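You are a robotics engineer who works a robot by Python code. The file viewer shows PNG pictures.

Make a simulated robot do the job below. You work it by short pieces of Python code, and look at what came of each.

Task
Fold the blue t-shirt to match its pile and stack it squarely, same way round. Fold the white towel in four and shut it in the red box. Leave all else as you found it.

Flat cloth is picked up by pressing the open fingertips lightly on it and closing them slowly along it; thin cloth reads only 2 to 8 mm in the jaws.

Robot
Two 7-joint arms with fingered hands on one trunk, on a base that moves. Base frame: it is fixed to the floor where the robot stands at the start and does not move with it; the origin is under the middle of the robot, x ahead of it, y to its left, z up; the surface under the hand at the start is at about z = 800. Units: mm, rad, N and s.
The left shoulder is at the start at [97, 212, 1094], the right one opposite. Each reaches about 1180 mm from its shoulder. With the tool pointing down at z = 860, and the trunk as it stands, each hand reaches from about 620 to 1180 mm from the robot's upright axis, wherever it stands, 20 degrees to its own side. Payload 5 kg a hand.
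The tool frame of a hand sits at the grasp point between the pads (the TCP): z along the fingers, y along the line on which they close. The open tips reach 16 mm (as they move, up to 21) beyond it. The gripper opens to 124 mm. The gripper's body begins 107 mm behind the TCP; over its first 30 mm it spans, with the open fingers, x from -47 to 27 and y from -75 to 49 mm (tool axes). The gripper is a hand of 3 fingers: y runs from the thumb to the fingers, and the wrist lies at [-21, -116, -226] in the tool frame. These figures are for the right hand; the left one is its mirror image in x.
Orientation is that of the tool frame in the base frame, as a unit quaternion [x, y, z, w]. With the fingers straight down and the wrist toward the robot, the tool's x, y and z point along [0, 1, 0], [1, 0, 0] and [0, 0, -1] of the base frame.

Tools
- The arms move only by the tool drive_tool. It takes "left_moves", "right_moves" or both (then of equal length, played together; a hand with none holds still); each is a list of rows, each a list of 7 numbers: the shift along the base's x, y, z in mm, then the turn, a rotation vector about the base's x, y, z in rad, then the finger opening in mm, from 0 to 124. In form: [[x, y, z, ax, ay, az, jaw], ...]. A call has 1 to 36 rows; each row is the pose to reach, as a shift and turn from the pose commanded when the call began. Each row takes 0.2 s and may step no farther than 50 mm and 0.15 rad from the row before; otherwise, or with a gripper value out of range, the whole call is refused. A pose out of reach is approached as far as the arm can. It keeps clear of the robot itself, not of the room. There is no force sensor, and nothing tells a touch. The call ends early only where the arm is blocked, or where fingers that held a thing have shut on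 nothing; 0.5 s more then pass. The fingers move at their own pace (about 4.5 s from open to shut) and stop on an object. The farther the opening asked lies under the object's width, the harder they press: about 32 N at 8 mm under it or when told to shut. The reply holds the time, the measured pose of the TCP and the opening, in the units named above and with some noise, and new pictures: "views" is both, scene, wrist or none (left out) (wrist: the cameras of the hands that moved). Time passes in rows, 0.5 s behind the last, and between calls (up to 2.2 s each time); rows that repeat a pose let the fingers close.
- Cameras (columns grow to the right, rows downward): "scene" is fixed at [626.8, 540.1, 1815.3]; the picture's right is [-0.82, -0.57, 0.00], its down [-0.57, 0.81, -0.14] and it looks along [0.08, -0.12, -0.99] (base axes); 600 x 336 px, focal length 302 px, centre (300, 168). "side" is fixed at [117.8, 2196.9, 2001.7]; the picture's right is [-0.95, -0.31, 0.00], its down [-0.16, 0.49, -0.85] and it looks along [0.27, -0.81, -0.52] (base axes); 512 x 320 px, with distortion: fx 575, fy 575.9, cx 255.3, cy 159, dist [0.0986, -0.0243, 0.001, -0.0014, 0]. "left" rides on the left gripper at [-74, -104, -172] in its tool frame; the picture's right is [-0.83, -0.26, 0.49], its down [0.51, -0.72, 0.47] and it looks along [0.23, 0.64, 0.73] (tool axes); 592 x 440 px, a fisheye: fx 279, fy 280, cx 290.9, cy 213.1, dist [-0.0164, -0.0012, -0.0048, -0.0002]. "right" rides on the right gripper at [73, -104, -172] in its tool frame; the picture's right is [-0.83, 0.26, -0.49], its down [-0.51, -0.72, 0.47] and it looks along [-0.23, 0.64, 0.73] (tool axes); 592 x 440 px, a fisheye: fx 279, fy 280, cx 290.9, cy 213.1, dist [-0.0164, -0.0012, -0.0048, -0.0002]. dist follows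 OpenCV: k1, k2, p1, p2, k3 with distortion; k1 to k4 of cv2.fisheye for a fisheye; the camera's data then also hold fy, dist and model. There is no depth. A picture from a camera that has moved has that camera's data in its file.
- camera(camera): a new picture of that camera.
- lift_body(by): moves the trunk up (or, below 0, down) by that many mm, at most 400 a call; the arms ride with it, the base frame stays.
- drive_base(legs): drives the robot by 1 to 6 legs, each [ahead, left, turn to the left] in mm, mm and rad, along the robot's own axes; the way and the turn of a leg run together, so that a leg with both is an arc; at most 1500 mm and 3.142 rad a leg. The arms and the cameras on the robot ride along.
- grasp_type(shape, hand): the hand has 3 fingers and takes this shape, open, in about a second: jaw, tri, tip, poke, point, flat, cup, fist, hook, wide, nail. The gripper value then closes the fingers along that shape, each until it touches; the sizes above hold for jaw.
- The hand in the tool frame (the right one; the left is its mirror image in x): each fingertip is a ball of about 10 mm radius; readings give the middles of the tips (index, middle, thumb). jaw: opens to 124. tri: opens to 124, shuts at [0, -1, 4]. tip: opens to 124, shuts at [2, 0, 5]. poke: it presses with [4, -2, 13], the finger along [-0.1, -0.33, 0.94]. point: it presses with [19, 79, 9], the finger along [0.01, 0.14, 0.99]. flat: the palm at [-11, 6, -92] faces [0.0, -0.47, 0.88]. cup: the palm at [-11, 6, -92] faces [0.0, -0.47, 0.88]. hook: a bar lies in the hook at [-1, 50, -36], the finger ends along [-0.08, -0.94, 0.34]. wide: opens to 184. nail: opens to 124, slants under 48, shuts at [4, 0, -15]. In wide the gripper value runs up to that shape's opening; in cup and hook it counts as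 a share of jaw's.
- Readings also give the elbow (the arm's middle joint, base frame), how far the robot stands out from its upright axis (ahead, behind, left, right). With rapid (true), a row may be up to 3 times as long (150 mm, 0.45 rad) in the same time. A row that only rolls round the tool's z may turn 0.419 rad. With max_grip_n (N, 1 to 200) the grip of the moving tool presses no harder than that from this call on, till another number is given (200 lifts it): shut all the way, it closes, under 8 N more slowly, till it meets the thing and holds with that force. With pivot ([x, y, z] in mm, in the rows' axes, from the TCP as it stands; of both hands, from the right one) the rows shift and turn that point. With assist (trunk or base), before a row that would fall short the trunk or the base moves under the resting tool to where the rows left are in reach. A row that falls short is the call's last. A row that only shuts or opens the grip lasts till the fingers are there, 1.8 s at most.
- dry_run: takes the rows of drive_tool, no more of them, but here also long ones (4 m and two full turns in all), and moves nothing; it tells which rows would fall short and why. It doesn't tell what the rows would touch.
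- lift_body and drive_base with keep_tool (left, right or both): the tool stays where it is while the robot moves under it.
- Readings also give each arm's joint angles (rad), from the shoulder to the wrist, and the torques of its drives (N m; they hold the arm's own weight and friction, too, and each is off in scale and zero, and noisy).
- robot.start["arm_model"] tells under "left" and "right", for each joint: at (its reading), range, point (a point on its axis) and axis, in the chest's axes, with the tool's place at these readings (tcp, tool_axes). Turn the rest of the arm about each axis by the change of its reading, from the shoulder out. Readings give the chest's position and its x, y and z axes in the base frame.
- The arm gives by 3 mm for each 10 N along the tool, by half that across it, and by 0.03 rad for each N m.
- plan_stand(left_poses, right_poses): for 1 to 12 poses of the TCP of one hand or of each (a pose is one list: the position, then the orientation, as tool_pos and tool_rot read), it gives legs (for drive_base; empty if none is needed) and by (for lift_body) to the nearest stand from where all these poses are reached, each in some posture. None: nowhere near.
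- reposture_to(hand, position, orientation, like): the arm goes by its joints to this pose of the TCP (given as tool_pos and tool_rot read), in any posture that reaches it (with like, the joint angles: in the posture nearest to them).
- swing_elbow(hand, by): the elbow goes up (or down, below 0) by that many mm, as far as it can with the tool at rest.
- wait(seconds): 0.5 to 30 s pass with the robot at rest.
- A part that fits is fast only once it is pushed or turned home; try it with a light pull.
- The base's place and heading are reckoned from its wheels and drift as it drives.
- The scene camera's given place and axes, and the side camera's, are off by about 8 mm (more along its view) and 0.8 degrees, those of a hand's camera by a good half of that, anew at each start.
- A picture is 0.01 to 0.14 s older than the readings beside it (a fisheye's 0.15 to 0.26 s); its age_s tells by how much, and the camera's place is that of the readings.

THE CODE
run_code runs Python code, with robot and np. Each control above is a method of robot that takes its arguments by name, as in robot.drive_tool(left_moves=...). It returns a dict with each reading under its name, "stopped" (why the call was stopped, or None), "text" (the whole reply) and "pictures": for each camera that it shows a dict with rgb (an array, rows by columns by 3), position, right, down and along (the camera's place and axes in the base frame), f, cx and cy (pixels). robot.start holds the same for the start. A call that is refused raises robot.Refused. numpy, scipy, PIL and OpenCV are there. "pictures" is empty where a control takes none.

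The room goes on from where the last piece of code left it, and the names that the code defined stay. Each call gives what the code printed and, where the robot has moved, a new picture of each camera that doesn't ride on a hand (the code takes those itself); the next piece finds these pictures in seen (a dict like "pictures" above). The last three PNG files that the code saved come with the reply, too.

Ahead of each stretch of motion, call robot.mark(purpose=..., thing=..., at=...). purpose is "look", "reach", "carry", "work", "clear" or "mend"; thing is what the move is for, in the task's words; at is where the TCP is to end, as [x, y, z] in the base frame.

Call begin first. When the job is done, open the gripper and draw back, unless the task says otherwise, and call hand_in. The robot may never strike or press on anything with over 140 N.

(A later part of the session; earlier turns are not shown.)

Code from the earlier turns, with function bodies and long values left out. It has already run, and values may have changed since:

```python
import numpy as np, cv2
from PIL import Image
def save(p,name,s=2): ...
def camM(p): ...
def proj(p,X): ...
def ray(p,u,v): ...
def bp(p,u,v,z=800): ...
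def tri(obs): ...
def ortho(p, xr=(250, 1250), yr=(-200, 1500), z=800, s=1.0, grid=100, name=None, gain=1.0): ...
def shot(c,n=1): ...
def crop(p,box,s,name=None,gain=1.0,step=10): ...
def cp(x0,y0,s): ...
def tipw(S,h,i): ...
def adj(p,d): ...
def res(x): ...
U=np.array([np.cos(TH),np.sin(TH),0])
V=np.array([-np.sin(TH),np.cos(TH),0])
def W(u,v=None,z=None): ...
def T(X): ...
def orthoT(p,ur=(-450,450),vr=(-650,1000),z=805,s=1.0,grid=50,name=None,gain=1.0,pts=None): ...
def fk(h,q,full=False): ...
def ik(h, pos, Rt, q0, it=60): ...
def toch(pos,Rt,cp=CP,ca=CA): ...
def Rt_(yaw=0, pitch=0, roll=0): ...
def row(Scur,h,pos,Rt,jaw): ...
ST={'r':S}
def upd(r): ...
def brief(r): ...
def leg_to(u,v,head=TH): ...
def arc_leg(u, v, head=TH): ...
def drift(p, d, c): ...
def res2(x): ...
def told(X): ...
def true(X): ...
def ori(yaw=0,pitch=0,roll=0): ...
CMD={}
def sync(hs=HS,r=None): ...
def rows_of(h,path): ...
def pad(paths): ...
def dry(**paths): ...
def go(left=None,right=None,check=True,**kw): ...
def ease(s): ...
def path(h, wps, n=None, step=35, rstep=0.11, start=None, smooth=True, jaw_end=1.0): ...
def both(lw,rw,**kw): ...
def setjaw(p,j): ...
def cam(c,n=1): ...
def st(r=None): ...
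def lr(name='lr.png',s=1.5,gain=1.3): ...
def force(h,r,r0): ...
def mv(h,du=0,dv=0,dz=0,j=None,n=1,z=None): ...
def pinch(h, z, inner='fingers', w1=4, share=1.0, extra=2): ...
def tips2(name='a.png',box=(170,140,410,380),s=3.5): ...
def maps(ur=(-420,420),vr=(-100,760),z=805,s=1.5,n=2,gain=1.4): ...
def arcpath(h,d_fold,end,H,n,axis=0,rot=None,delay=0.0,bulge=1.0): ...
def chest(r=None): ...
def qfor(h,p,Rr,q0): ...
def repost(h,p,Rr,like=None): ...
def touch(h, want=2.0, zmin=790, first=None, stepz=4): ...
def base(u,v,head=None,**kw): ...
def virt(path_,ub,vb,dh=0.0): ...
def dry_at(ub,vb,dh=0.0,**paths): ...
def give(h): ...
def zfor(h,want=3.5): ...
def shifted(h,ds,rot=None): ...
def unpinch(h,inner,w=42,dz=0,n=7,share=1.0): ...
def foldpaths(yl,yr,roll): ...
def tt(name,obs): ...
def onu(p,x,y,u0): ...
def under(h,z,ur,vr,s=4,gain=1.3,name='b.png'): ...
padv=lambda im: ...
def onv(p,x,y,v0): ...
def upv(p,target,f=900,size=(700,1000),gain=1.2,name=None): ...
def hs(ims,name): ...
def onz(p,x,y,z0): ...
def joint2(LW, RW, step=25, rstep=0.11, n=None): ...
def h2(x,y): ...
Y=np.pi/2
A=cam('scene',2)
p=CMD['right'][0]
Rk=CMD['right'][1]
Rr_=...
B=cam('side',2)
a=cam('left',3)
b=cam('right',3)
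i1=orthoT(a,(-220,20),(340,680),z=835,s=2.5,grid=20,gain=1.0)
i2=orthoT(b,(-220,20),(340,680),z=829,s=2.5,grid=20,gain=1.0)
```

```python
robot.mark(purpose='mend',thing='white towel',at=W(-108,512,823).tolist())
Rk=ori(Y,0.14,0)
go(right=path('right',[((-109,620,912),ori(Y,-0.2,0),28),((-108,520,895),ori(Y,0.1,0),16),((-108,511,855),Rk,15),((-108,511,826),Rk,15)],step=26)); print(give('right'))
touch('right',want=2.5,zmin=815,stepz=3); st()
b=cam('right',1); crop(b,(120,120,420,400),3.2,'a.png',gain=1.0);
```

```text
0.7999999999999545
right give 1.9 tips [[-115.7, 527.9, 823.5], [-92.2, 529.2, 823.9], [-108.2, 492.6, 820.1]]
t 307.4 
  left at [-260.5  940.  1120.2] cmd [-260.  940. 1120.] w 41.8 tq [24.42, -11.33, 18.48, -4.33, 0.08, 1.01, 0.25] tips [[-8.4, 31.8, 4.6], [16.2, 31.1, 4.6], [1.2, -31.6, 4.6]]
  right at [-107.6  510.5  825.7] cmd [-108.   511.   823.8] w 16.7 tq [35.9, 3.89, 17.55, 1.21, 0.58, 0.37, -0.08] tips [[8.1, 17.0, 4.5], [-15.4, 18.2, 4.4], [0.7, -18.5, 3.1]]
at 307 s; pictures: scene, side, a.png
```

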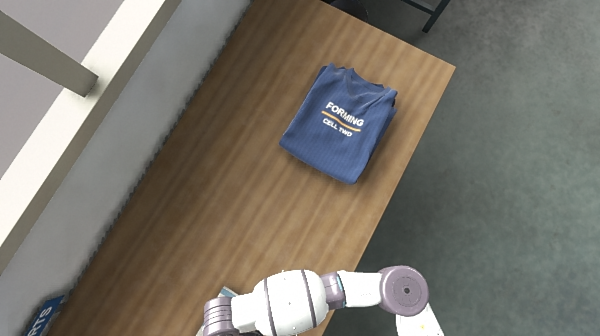

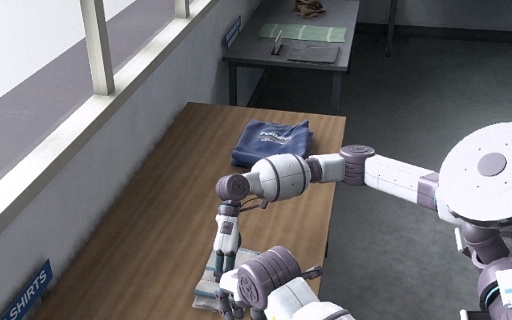

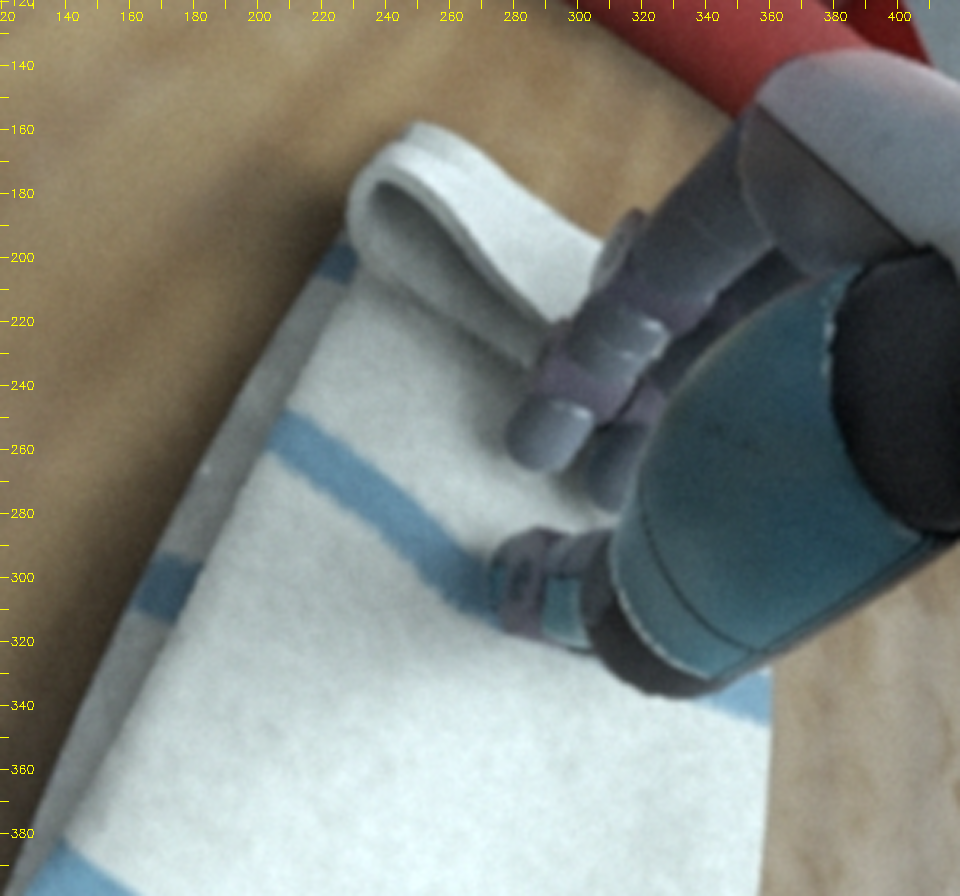

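```python
robot.mark(purpose='mend',thing='white towel',at=W(-108,563,823).tolist())
th=np.array([-108,493,817.9]); rows=[]
for w in np.arange(21,122,5.0):
    sep=w+20; pt=np.arcsin(6.5/sep) if sep>46 else 0.14
    Rk=ori(Y,pt,0); off=Rk.apply([0,-sep/2,3.2]); offT=np.array([off@U,off@V,off[2]])
    rows.append((th-offT,Rk,float(w)))
print(rows[0][0].round(1),rows[-1][0].round(1),len(rows))
go(right=rows+[rows[-1]],check=False); st()
print([T(true(tipw(ST['r'],'right',i))).round(1).tolist() for i in range(3)])
a=cam('left',2); b=cam('right',2)
hs([crop(a,(315,80,420,190),8,None,gain=1.0),crop(b,(120,100,420,400),3,None,gain=1.0)],'a.png')
```

```text
[-108.   512.9  823.9] [-108.   563.3  824.3] 21
t 312.3 
  left at [-260.2  939.9 1120.2] cmd [-260.  940. 1120.] w 41.8 tq [22.8, -10.02, 19.48, -4.83, 0.1, 1.14, 0.14] tips [[-8.4, 31.8, 4.6], [16.2, 31.1, 4.6], [1.2, -31.6, 4.6]]
  right at [-107.3  562.6  823.9] cmd [-108.   563.3  824.3] w 113.2 tq [39.6, 2.49, 19.15, 1.05, 1.01, 0.5, 0.0] tips [[9.3, 68.8, 4.9], [-15.5, 71.1, 5.1], [-0.7, -73.0, 1.4]]
[[-116.5, 631.5, 822.2], [-91.7, 633.8, 822.1], [-106.8, 489.7, 819.1]]
at 313 s; pictures: scene, side, a.png
```

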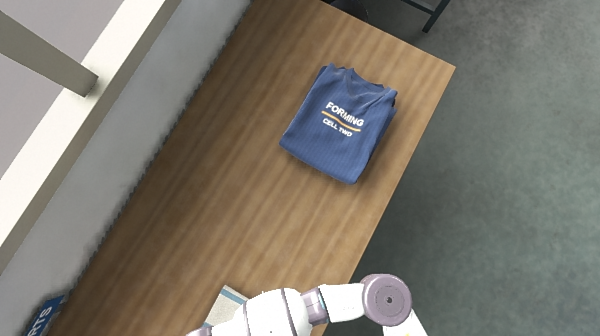

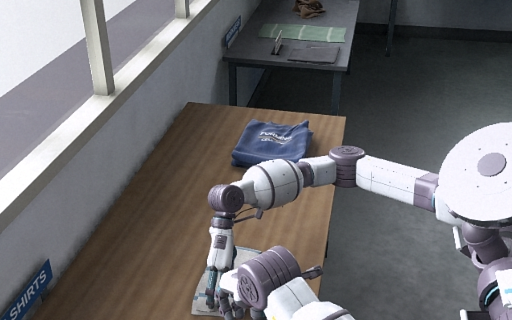

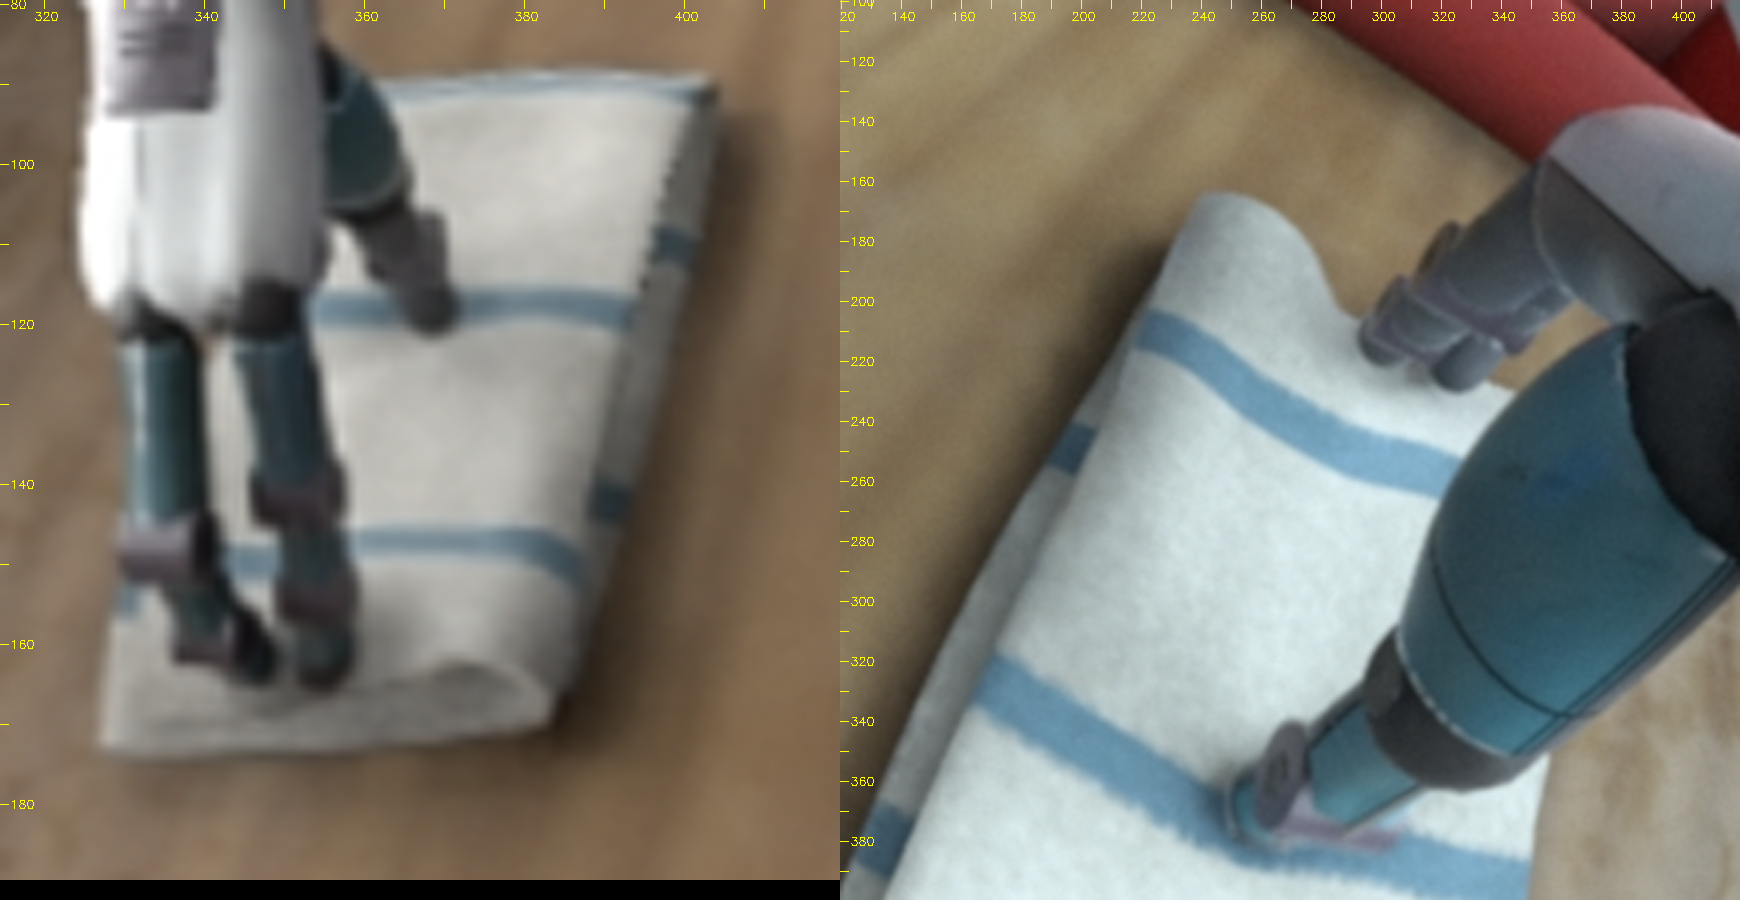

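```python
robot.mark(purpose='reach',thing='white towel',at=W(-108,511,821).tolist())
Rk=ori(0,0.025,0)
go(right=path('right',[((-108,562,868),ori(Y-0.1,0.04,0),116),((-108,530,890),ori(0.8,0.03,0),96),((-108,511,880),Rk,76)],step=22,rstep=0.135)); st()
b,i2=under('right',822,(-220,20),(340,680),s=2.5,gain=1.0,name=None)
a=cam('left',3); i1=orthoT(a,(-220,20),(340,680),z=828,s=2.5,grid=20,gain=1.0)
hs([i1,i2],'b.png')
B=cam('side',2); A=cam('scene',2); hs([crop(a,(315,80,420,190),7,None,gain=1.0),orthoT(A,(-220,20),(340,680),z=825,s=2.5,grid=20,gain=1.0)],'a.png')
```

```text
t 317.5 
  left at [-260.   939.9 1120.1] cmd [-260.  940. 1120.] w 41.8 tq [23.25, -9.3, 17.98, -4.03, 0.08, 1.02, 0.21] tips [[-8.4, 31.8, 4.6], [16.2, 31.1, 4.6], [1.2, -31.6, 4.6]]
  right at [-107.8  510.2  879.4] cmd [-108.  511.  880.] w 77.5 tq [36.6, 0.51, 20.21, -1.2, -0.94, 0.36, 0.05] tips [[8.4, 47.2, 5.6], [-16.6, 48.0, 5.0], [-0.3, -48.8, 3.7]]
right [[-60.5, 518.6, 875.1], [-59.7, 493.6, 875.6], [-156.5, 510.0, 874.4]]
at 318 s; pictures: scene, side, b.png, a.png
```

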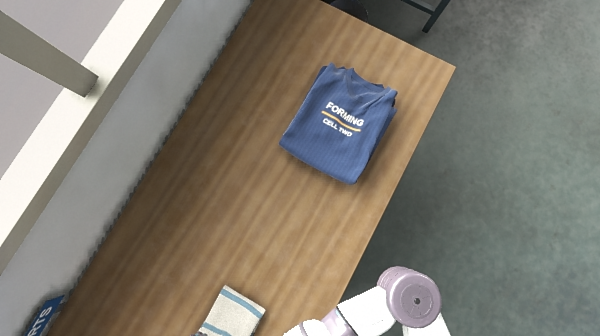

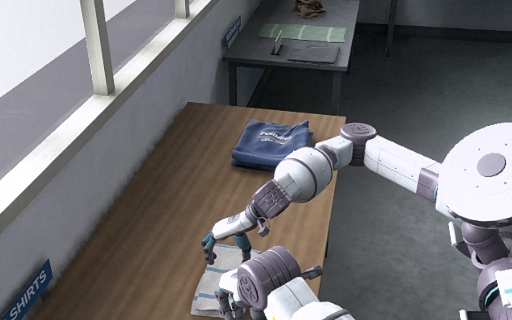

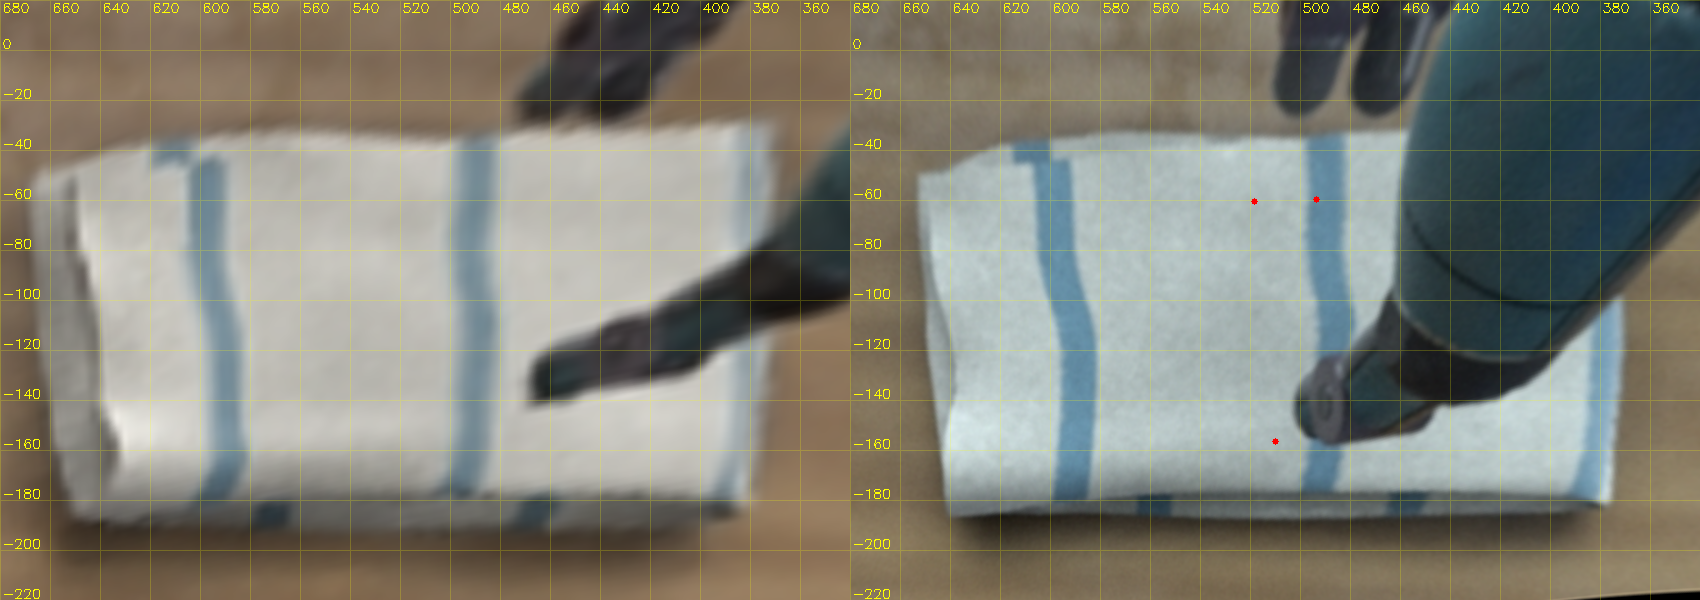

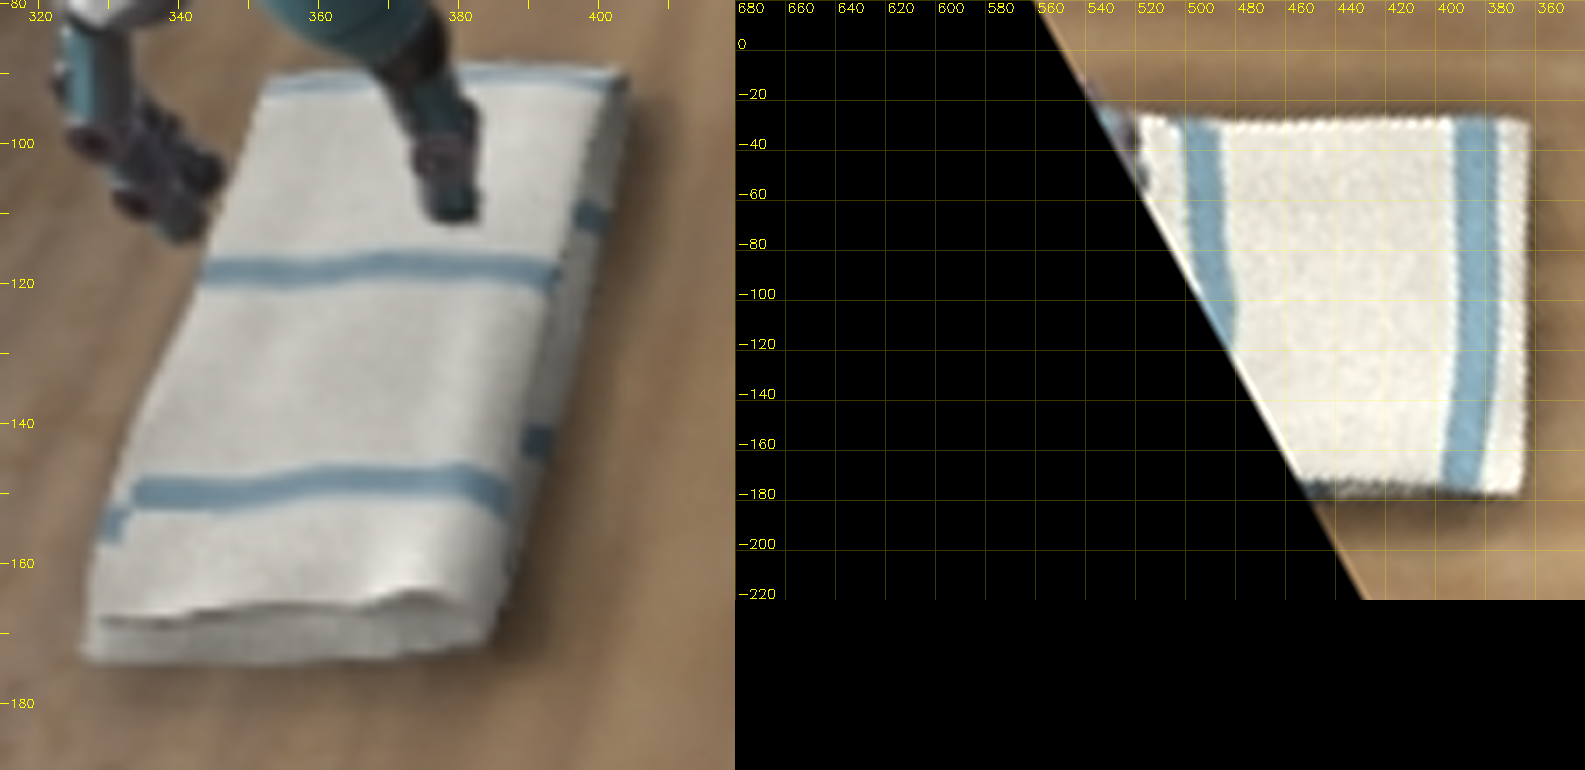

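```python
go(right=path('right',[((-109,511,845),Rk,76),((-109,511,822),Rk,76)],step=16),check=False); print(give('right'))
touch('right',want=4.0,zmin=812,stepz=3); st()
a=cam('left',1); b=cam('right',1)
hs([crop(a,(315,80,420,190),7,None,gain=1.0),crop(b,(100,130,440,420),3,None,gain=1.0)],'a.png')
```

```text
2.7000000000000455
right give 4.0 tips [[-60.1, 518.7, 821.9], [-59.6, 494.9, 820.5], [-157.1, 511.3, 819.1]]
t 319.7 
  left at [-260.9  940.1 1120.4] cmd [-260.  940. 1120.] w 41.8 tq [23.42, -9.94, 17.66, -3.44, 0.23, 1.05, 0.22] tips [[-8.4, 31.8, 4.6], [16.2, 31.1, 4.6], [1.2, -31.6, 4.6]]
  right at [-108.5  510.9  824.2] cmd [-109.   511.   820.2] w 74.1 tq [30.54, 0.44, 15.41, -0.77, -0.42, 0.23, 0.0] tips [[7.8, 48.3, 3.8], [-16.0, 48.8, 5.1], [0.3, -48.7, 3.6]]
at 320 s; pictures: scene, side, a.png
```

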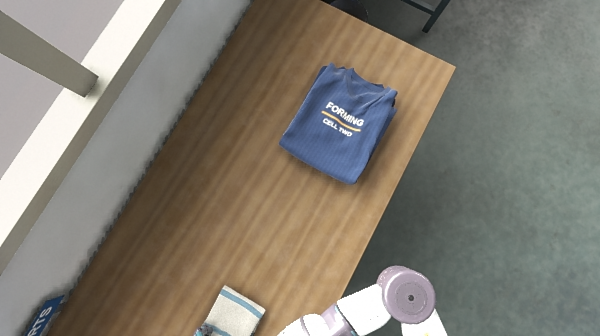

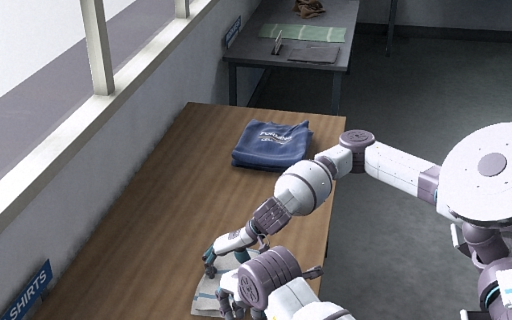

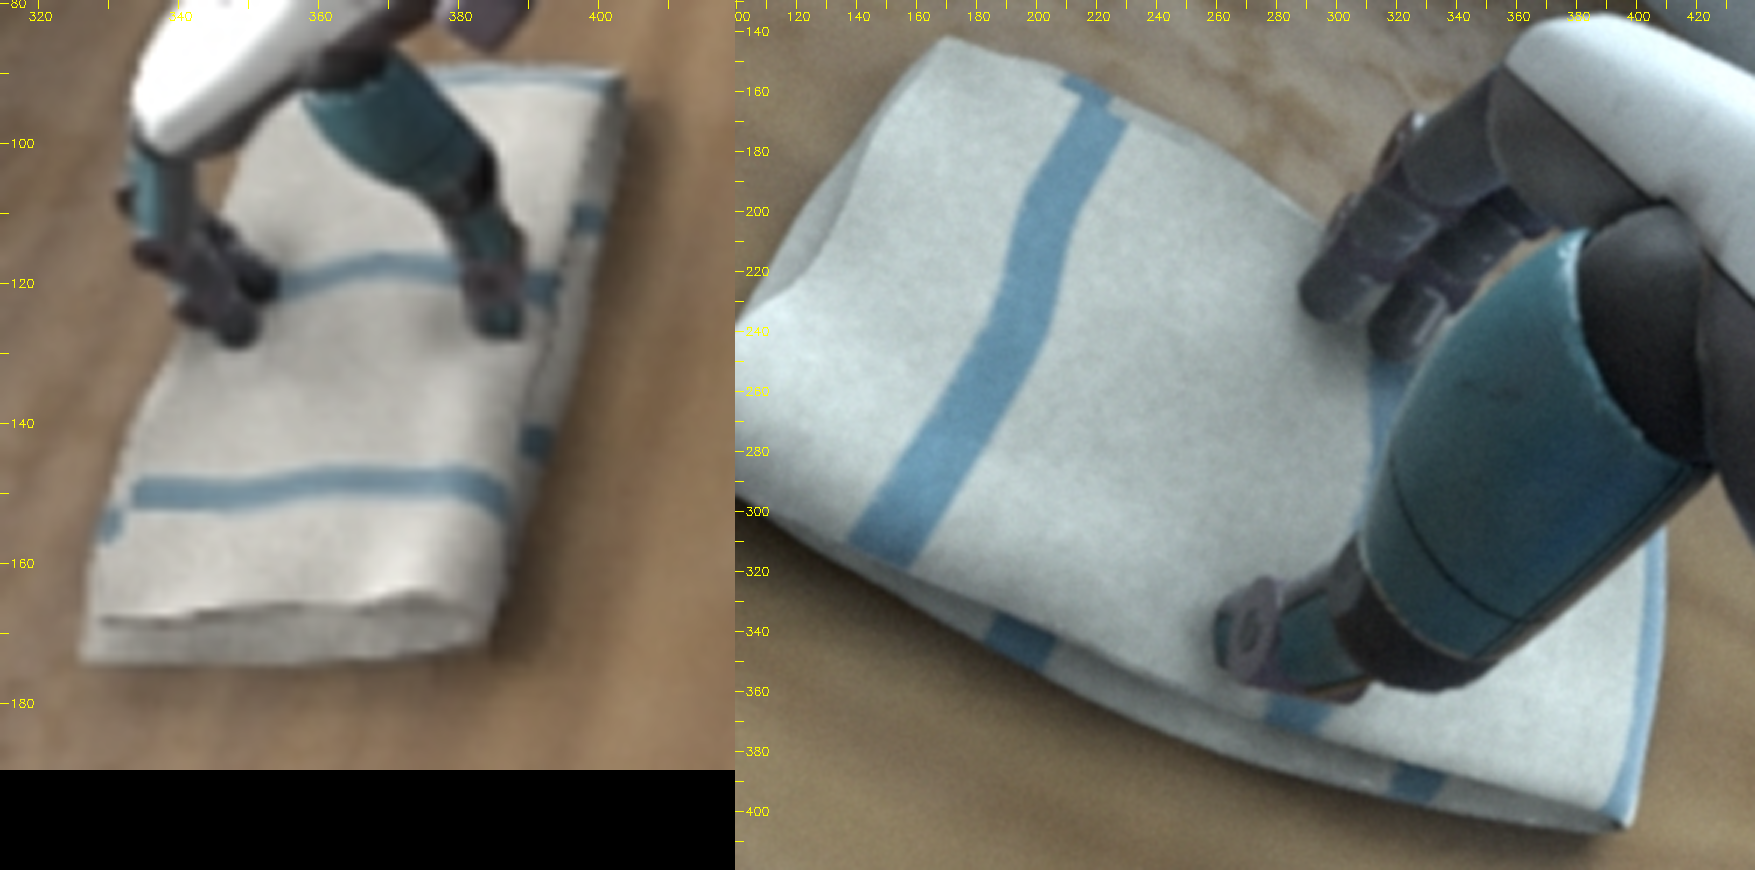

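```python
robot.mark(purpose='carry',thing='white towel',at=W(-139,935,835).tolist())
go(right=pinch('right',820.2,inner='none',extra=0),check=False); st(); print(give('right'))
a=cam('left',1); b=cam('right',1)
hs([crop(a,(315,80,420,190),7,None,gain=1.0),crop(b,(100,130,440,420),3,None,gain=1.0)],'a.png')
if ST['r']['right_gripper_width']>12:
    go(right=mv('right',z=865,n=4),check=False); st()
    a=cam('left',1); b=cam('right',1)
    hs([crop(a,(315,70,420,190),7,None,gain=1.0),crop(b,(80,110,480,440),2.7,None,gain=1.0)],'b.png')
```

```text
t 324.0 
  left at [-260.9  940.2 1120.5] cmd [-260.  940. 1120.] w 41.8 tq [23.15, -10.32, 18.69, -4.57, 0.2, 1.11, 0.21] tips [[-8.4, 31.8, 4.6], [16.2, 31.1, 4.6], [1.2, -31.6, 4.6]]
  right at [-108.   511.2  824.7] cmd [-109.   511.   820.2] w 19.8 tq [29.38, 0.92, 13.98, -0.38, 0.36, -0.33, -0.16] tips [[9.6, 18.9, 3.5], [-15.0, 20.8, 4.5], [0.2, -14.0, 2.3]]
4.5
t 326.2 
  left at [-260.2  940.2 1120. ] cmd [-260.  940. 1120.] w 41.8 tq [23.42, -10.05, 17.99, -3.43, 0.13, 0.95, 0.25] tips [[-8.4, 31.8, 4.6], [16.2, 31.1, 4.6], [1.2, -31.6, 4.6]]
  right at [-109.2  510.7  863.8] cmd [-109.  511.  865.] w 16.7 tq [37.66, 0.85, 20.77, -0.46, -0.99, 0.43, -0.02] tips [[8.0, 18.7, 3.8], [-15.5, 19.1, 5.3], [0.2, -14.0, 2.3]]
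at 326 s; pictures: scene, side, a.png, b.png
```

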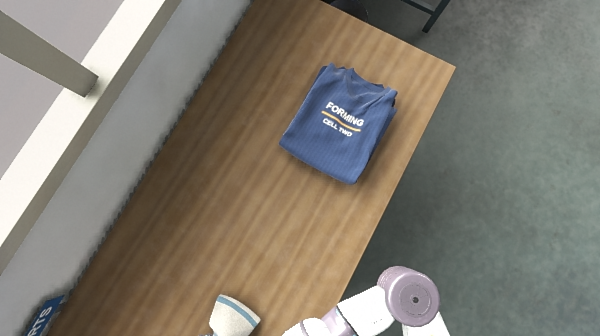

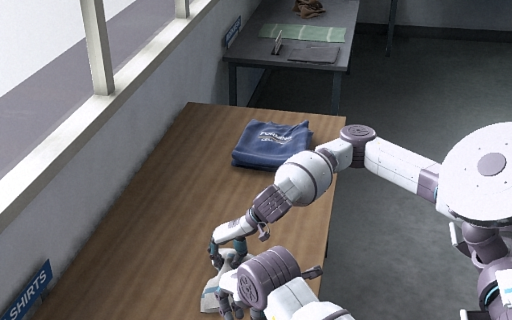

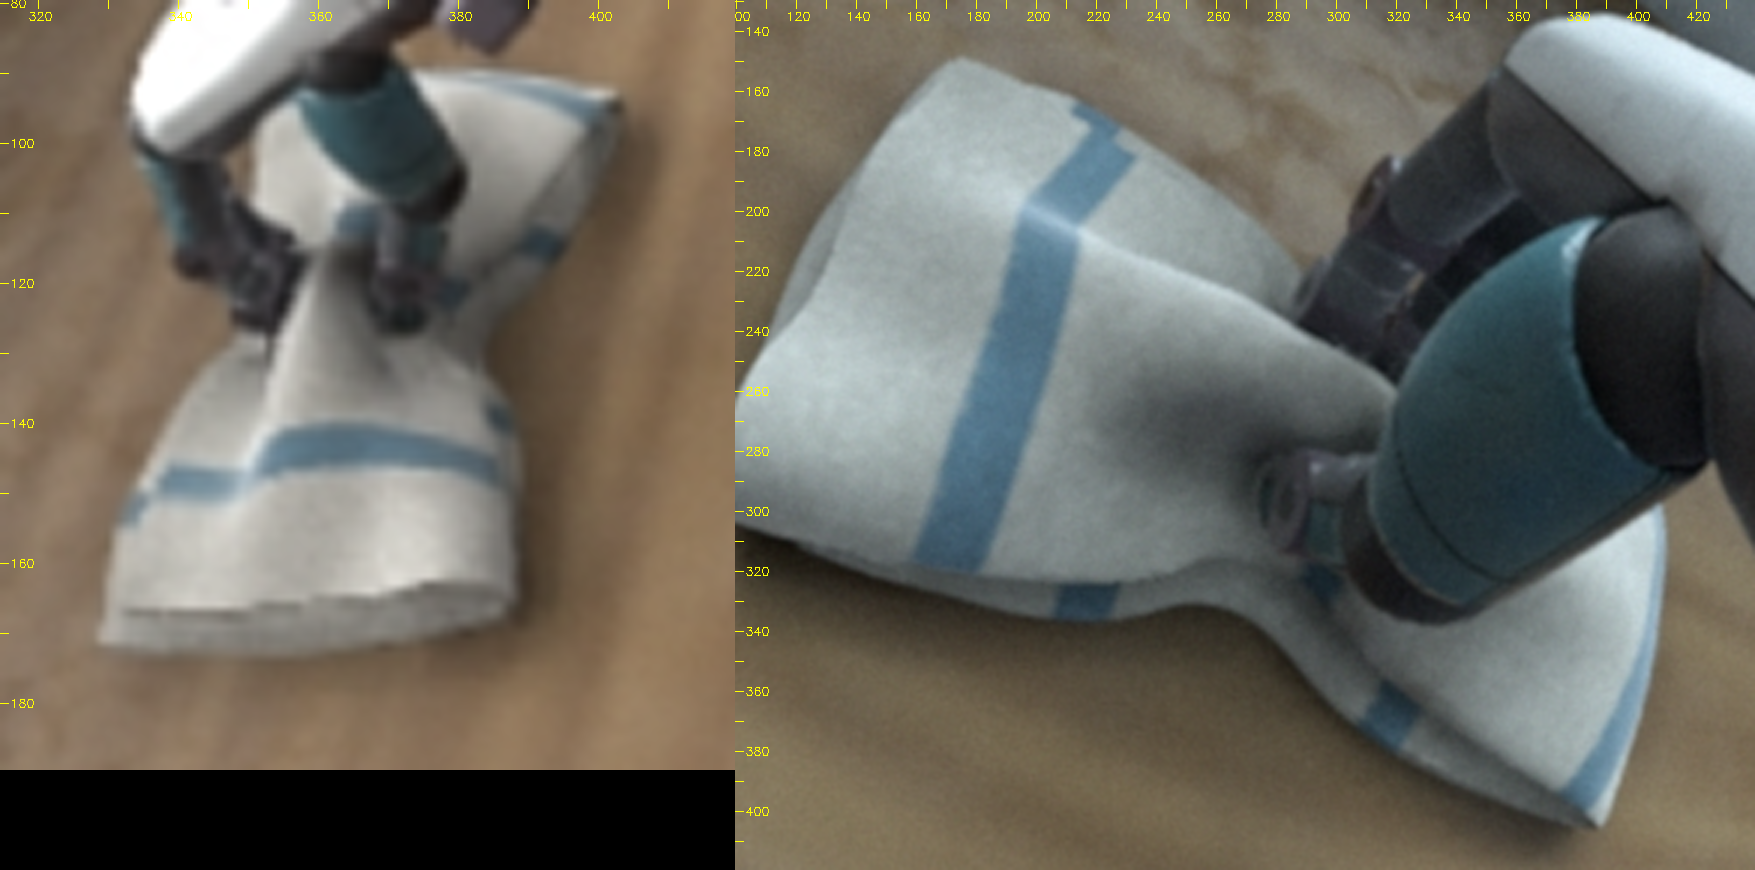

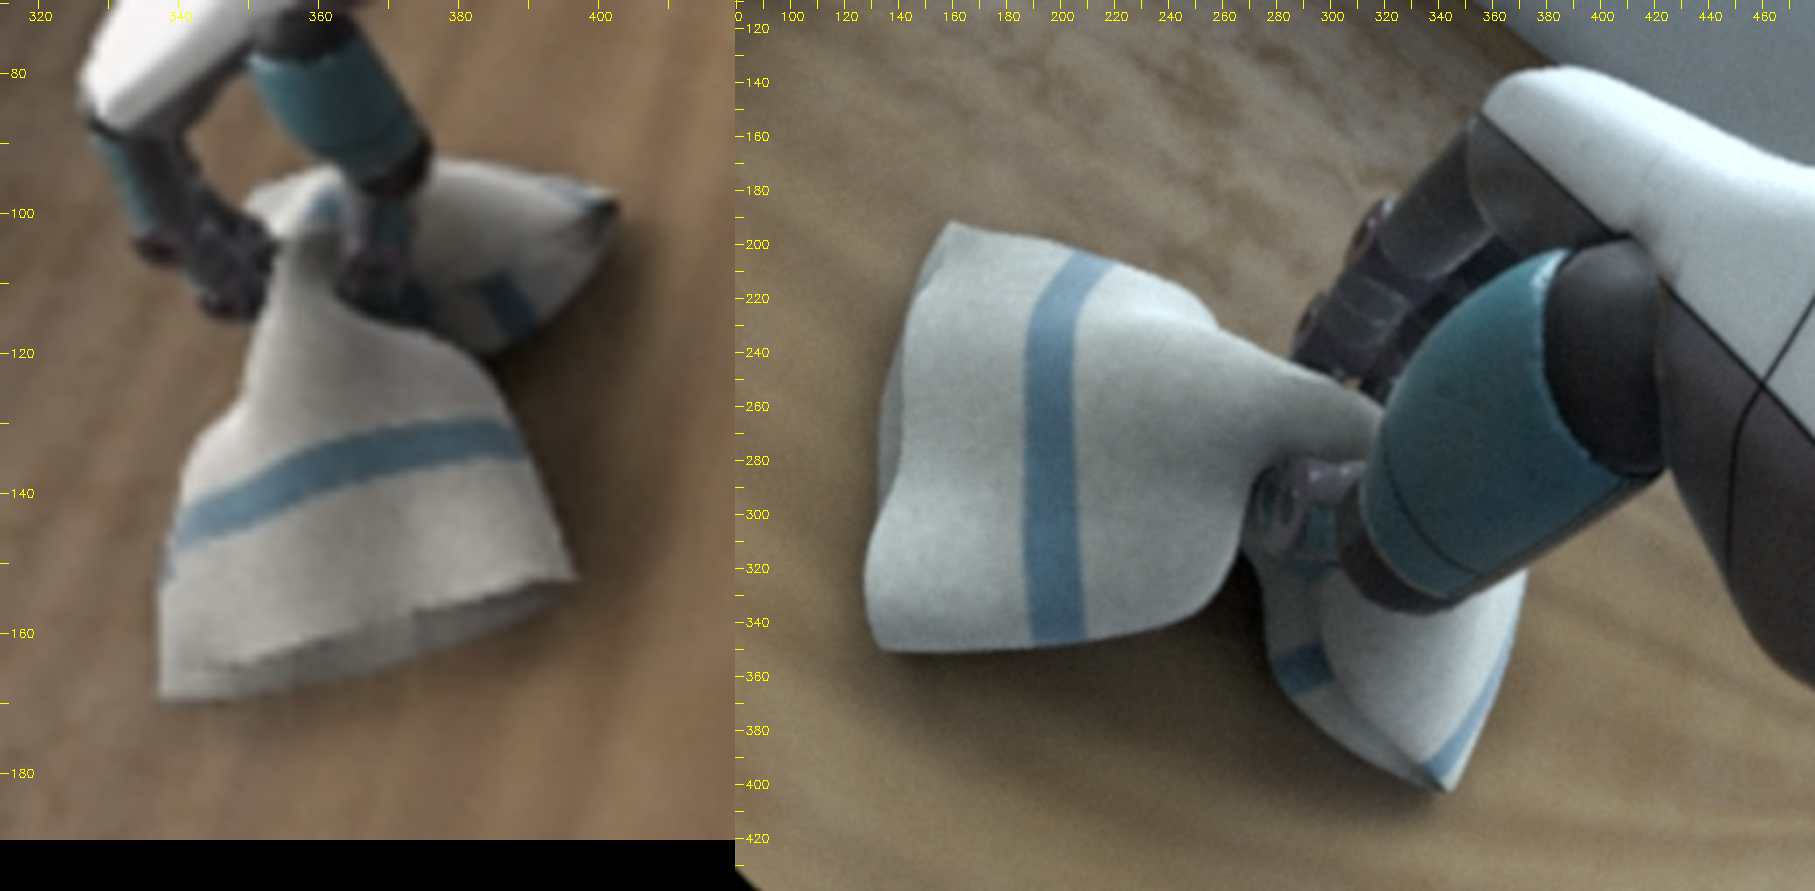

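```python
go(right=path('right',[((-112,520,920),ori(0.15,0.025,0),0),((-118,550,965),ori(0.45,0.02,0),0)],step=20)); st()
a=cam('left',1); b=cam('right',1); B=cam('side',2)
hs([crop(a,(290,40,430,190),6,None,gain=1.0),crop(b,(80,110,480,440),2.7,None,gain=1.0)],'b.png')
crop(B,(170,200,280,320),7,'c.png',gain=1.1);
```

```text
t 328.4 
  left at [-259.7  940.1 1120. ] cmd [-260.  940. 1120.] w 41.8 tq [23.95, -9.67, 17.24, -5.93, 0.14, 1.01, 0.15] tips [[-8.4, 31.8, 4.6], [16.2, 31.1, 4.6], [1.2, -31.6, 4.6]]
  right at [-117.4  549.3  964.3] cmd [-118.  550.  965.] w 16.3 tq [36.65, -0.67, 20.97, -2.87, -0.58, 1.13, 0.02] tips [[6.8, 18.8, 4.0], [-16.6, 17.9, 4.3], [4.0, -15.0, 2.3]]
at 329 s; pictures: scene, side, b.png, c.png
```

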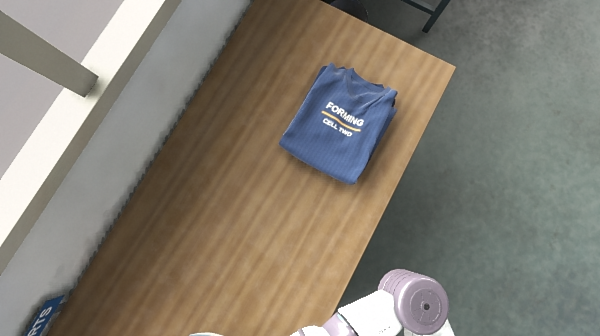

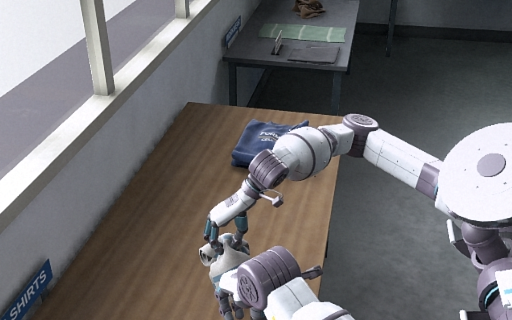

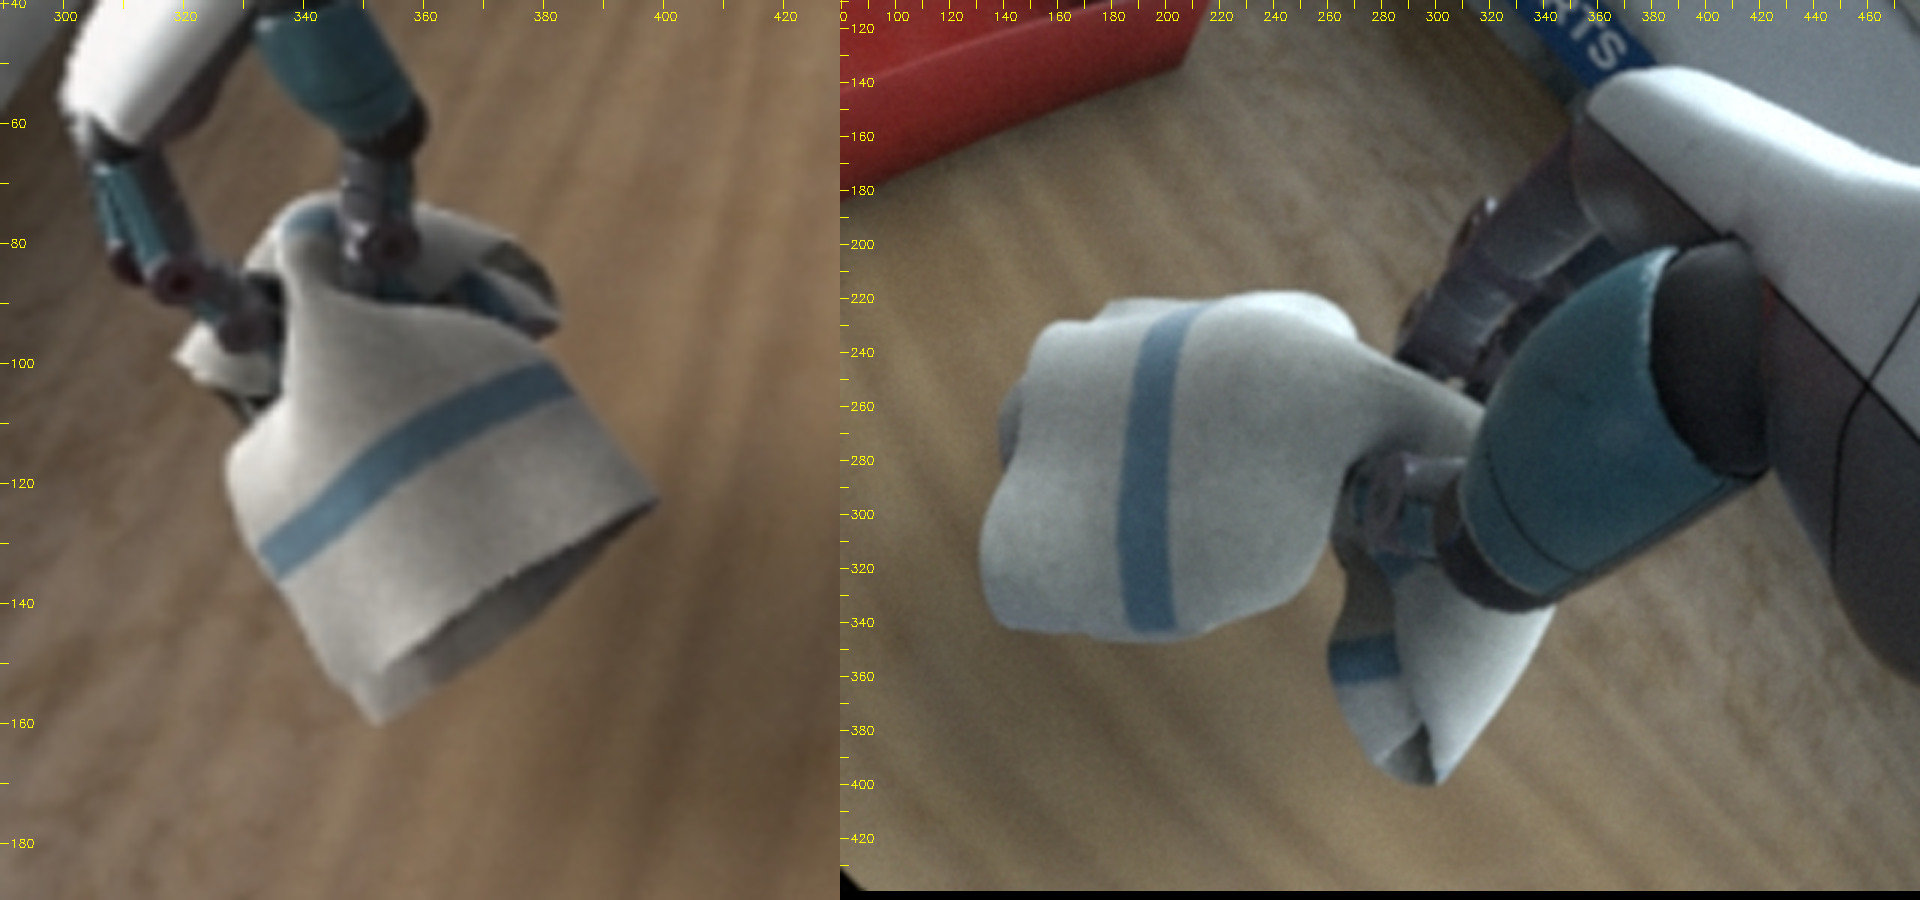

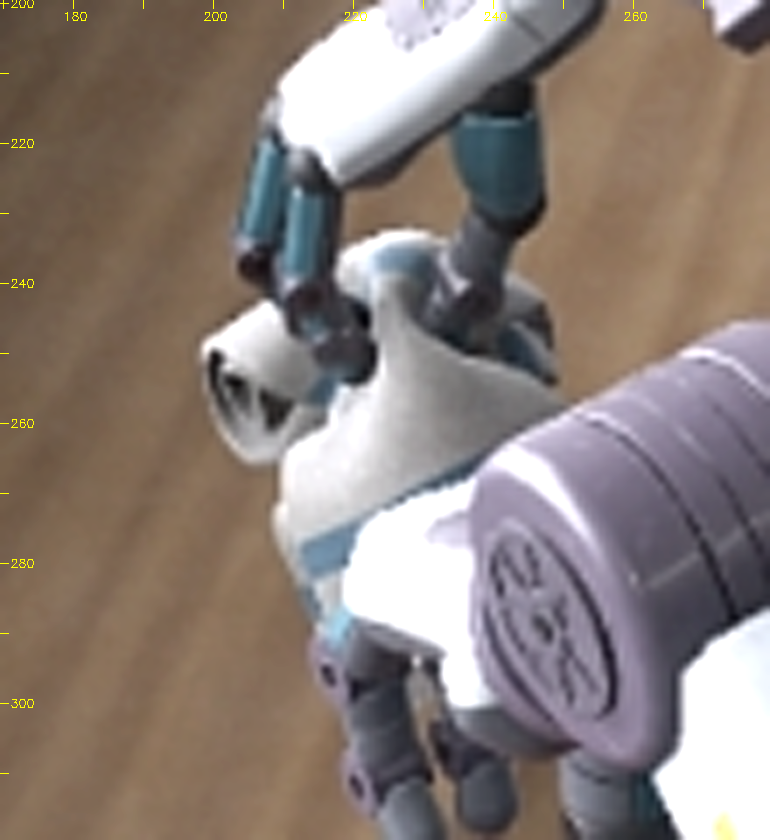

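```python
r=ST['r']; tcp=T(true(r['right_tool_pos'])); Rt=CMD['right'][1]
def rel(name,obs):
    X,e=tri(obs); print(name,T(X).round(0),'tool',Rt.inv().apply(X-W(tcp)).round(0),np.round(e,1))
rel('free near corner',[(a,399,123),(b,136,342)])
rel('free far corner top',[(a,352,151),(b,157,230)])
rel('fold near corner',[(a,383,93),(b,302,400)])
rel('fold far corner',[(a,318,99),(B,198.5,249)])
rel('stripe near',[(a,381,103),(b,195,343)])
```

```text
free near corner [-230.  587.  908.] tool [ 83. -86.  55.] [3.5 3.5]
free far corner top [-151.  659.  902.] tool [113.  16.  63.] [8.1 8.1]
fold near corner [-142.  429.  856.] tool [-98. -77. 106.] [0.6 0.6]
fold far corner [-22. 525. 929.] tool [-63.  75.  37.] [3.4 3.4]
stripe near [-196.  560.  938.] tool [ 44. -67.  25.] [4.8 4.8]
at 329 s; pictures: none, as the robot has not moved
```

```python
a=cam('left',3); aL2=a
Image.fromarray(np.clip(a['rgb']*1.2,0,255).astype(np.uint8)).resize((1480,1100),Image.LANCZOS).save('a.png')
b=cam('right',2); bR2=b
Image.fromarray(np.clip(b['rgb']*1.2,0,255).astype(np.uint8)).resize((1184,880),Image.LANCZOS).save('b.png')
print(T(a['position']))
```

```text
[-388.63080924  964.55394243 1290.59186831]
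at 330 s; pictures: a.png, b.png
```

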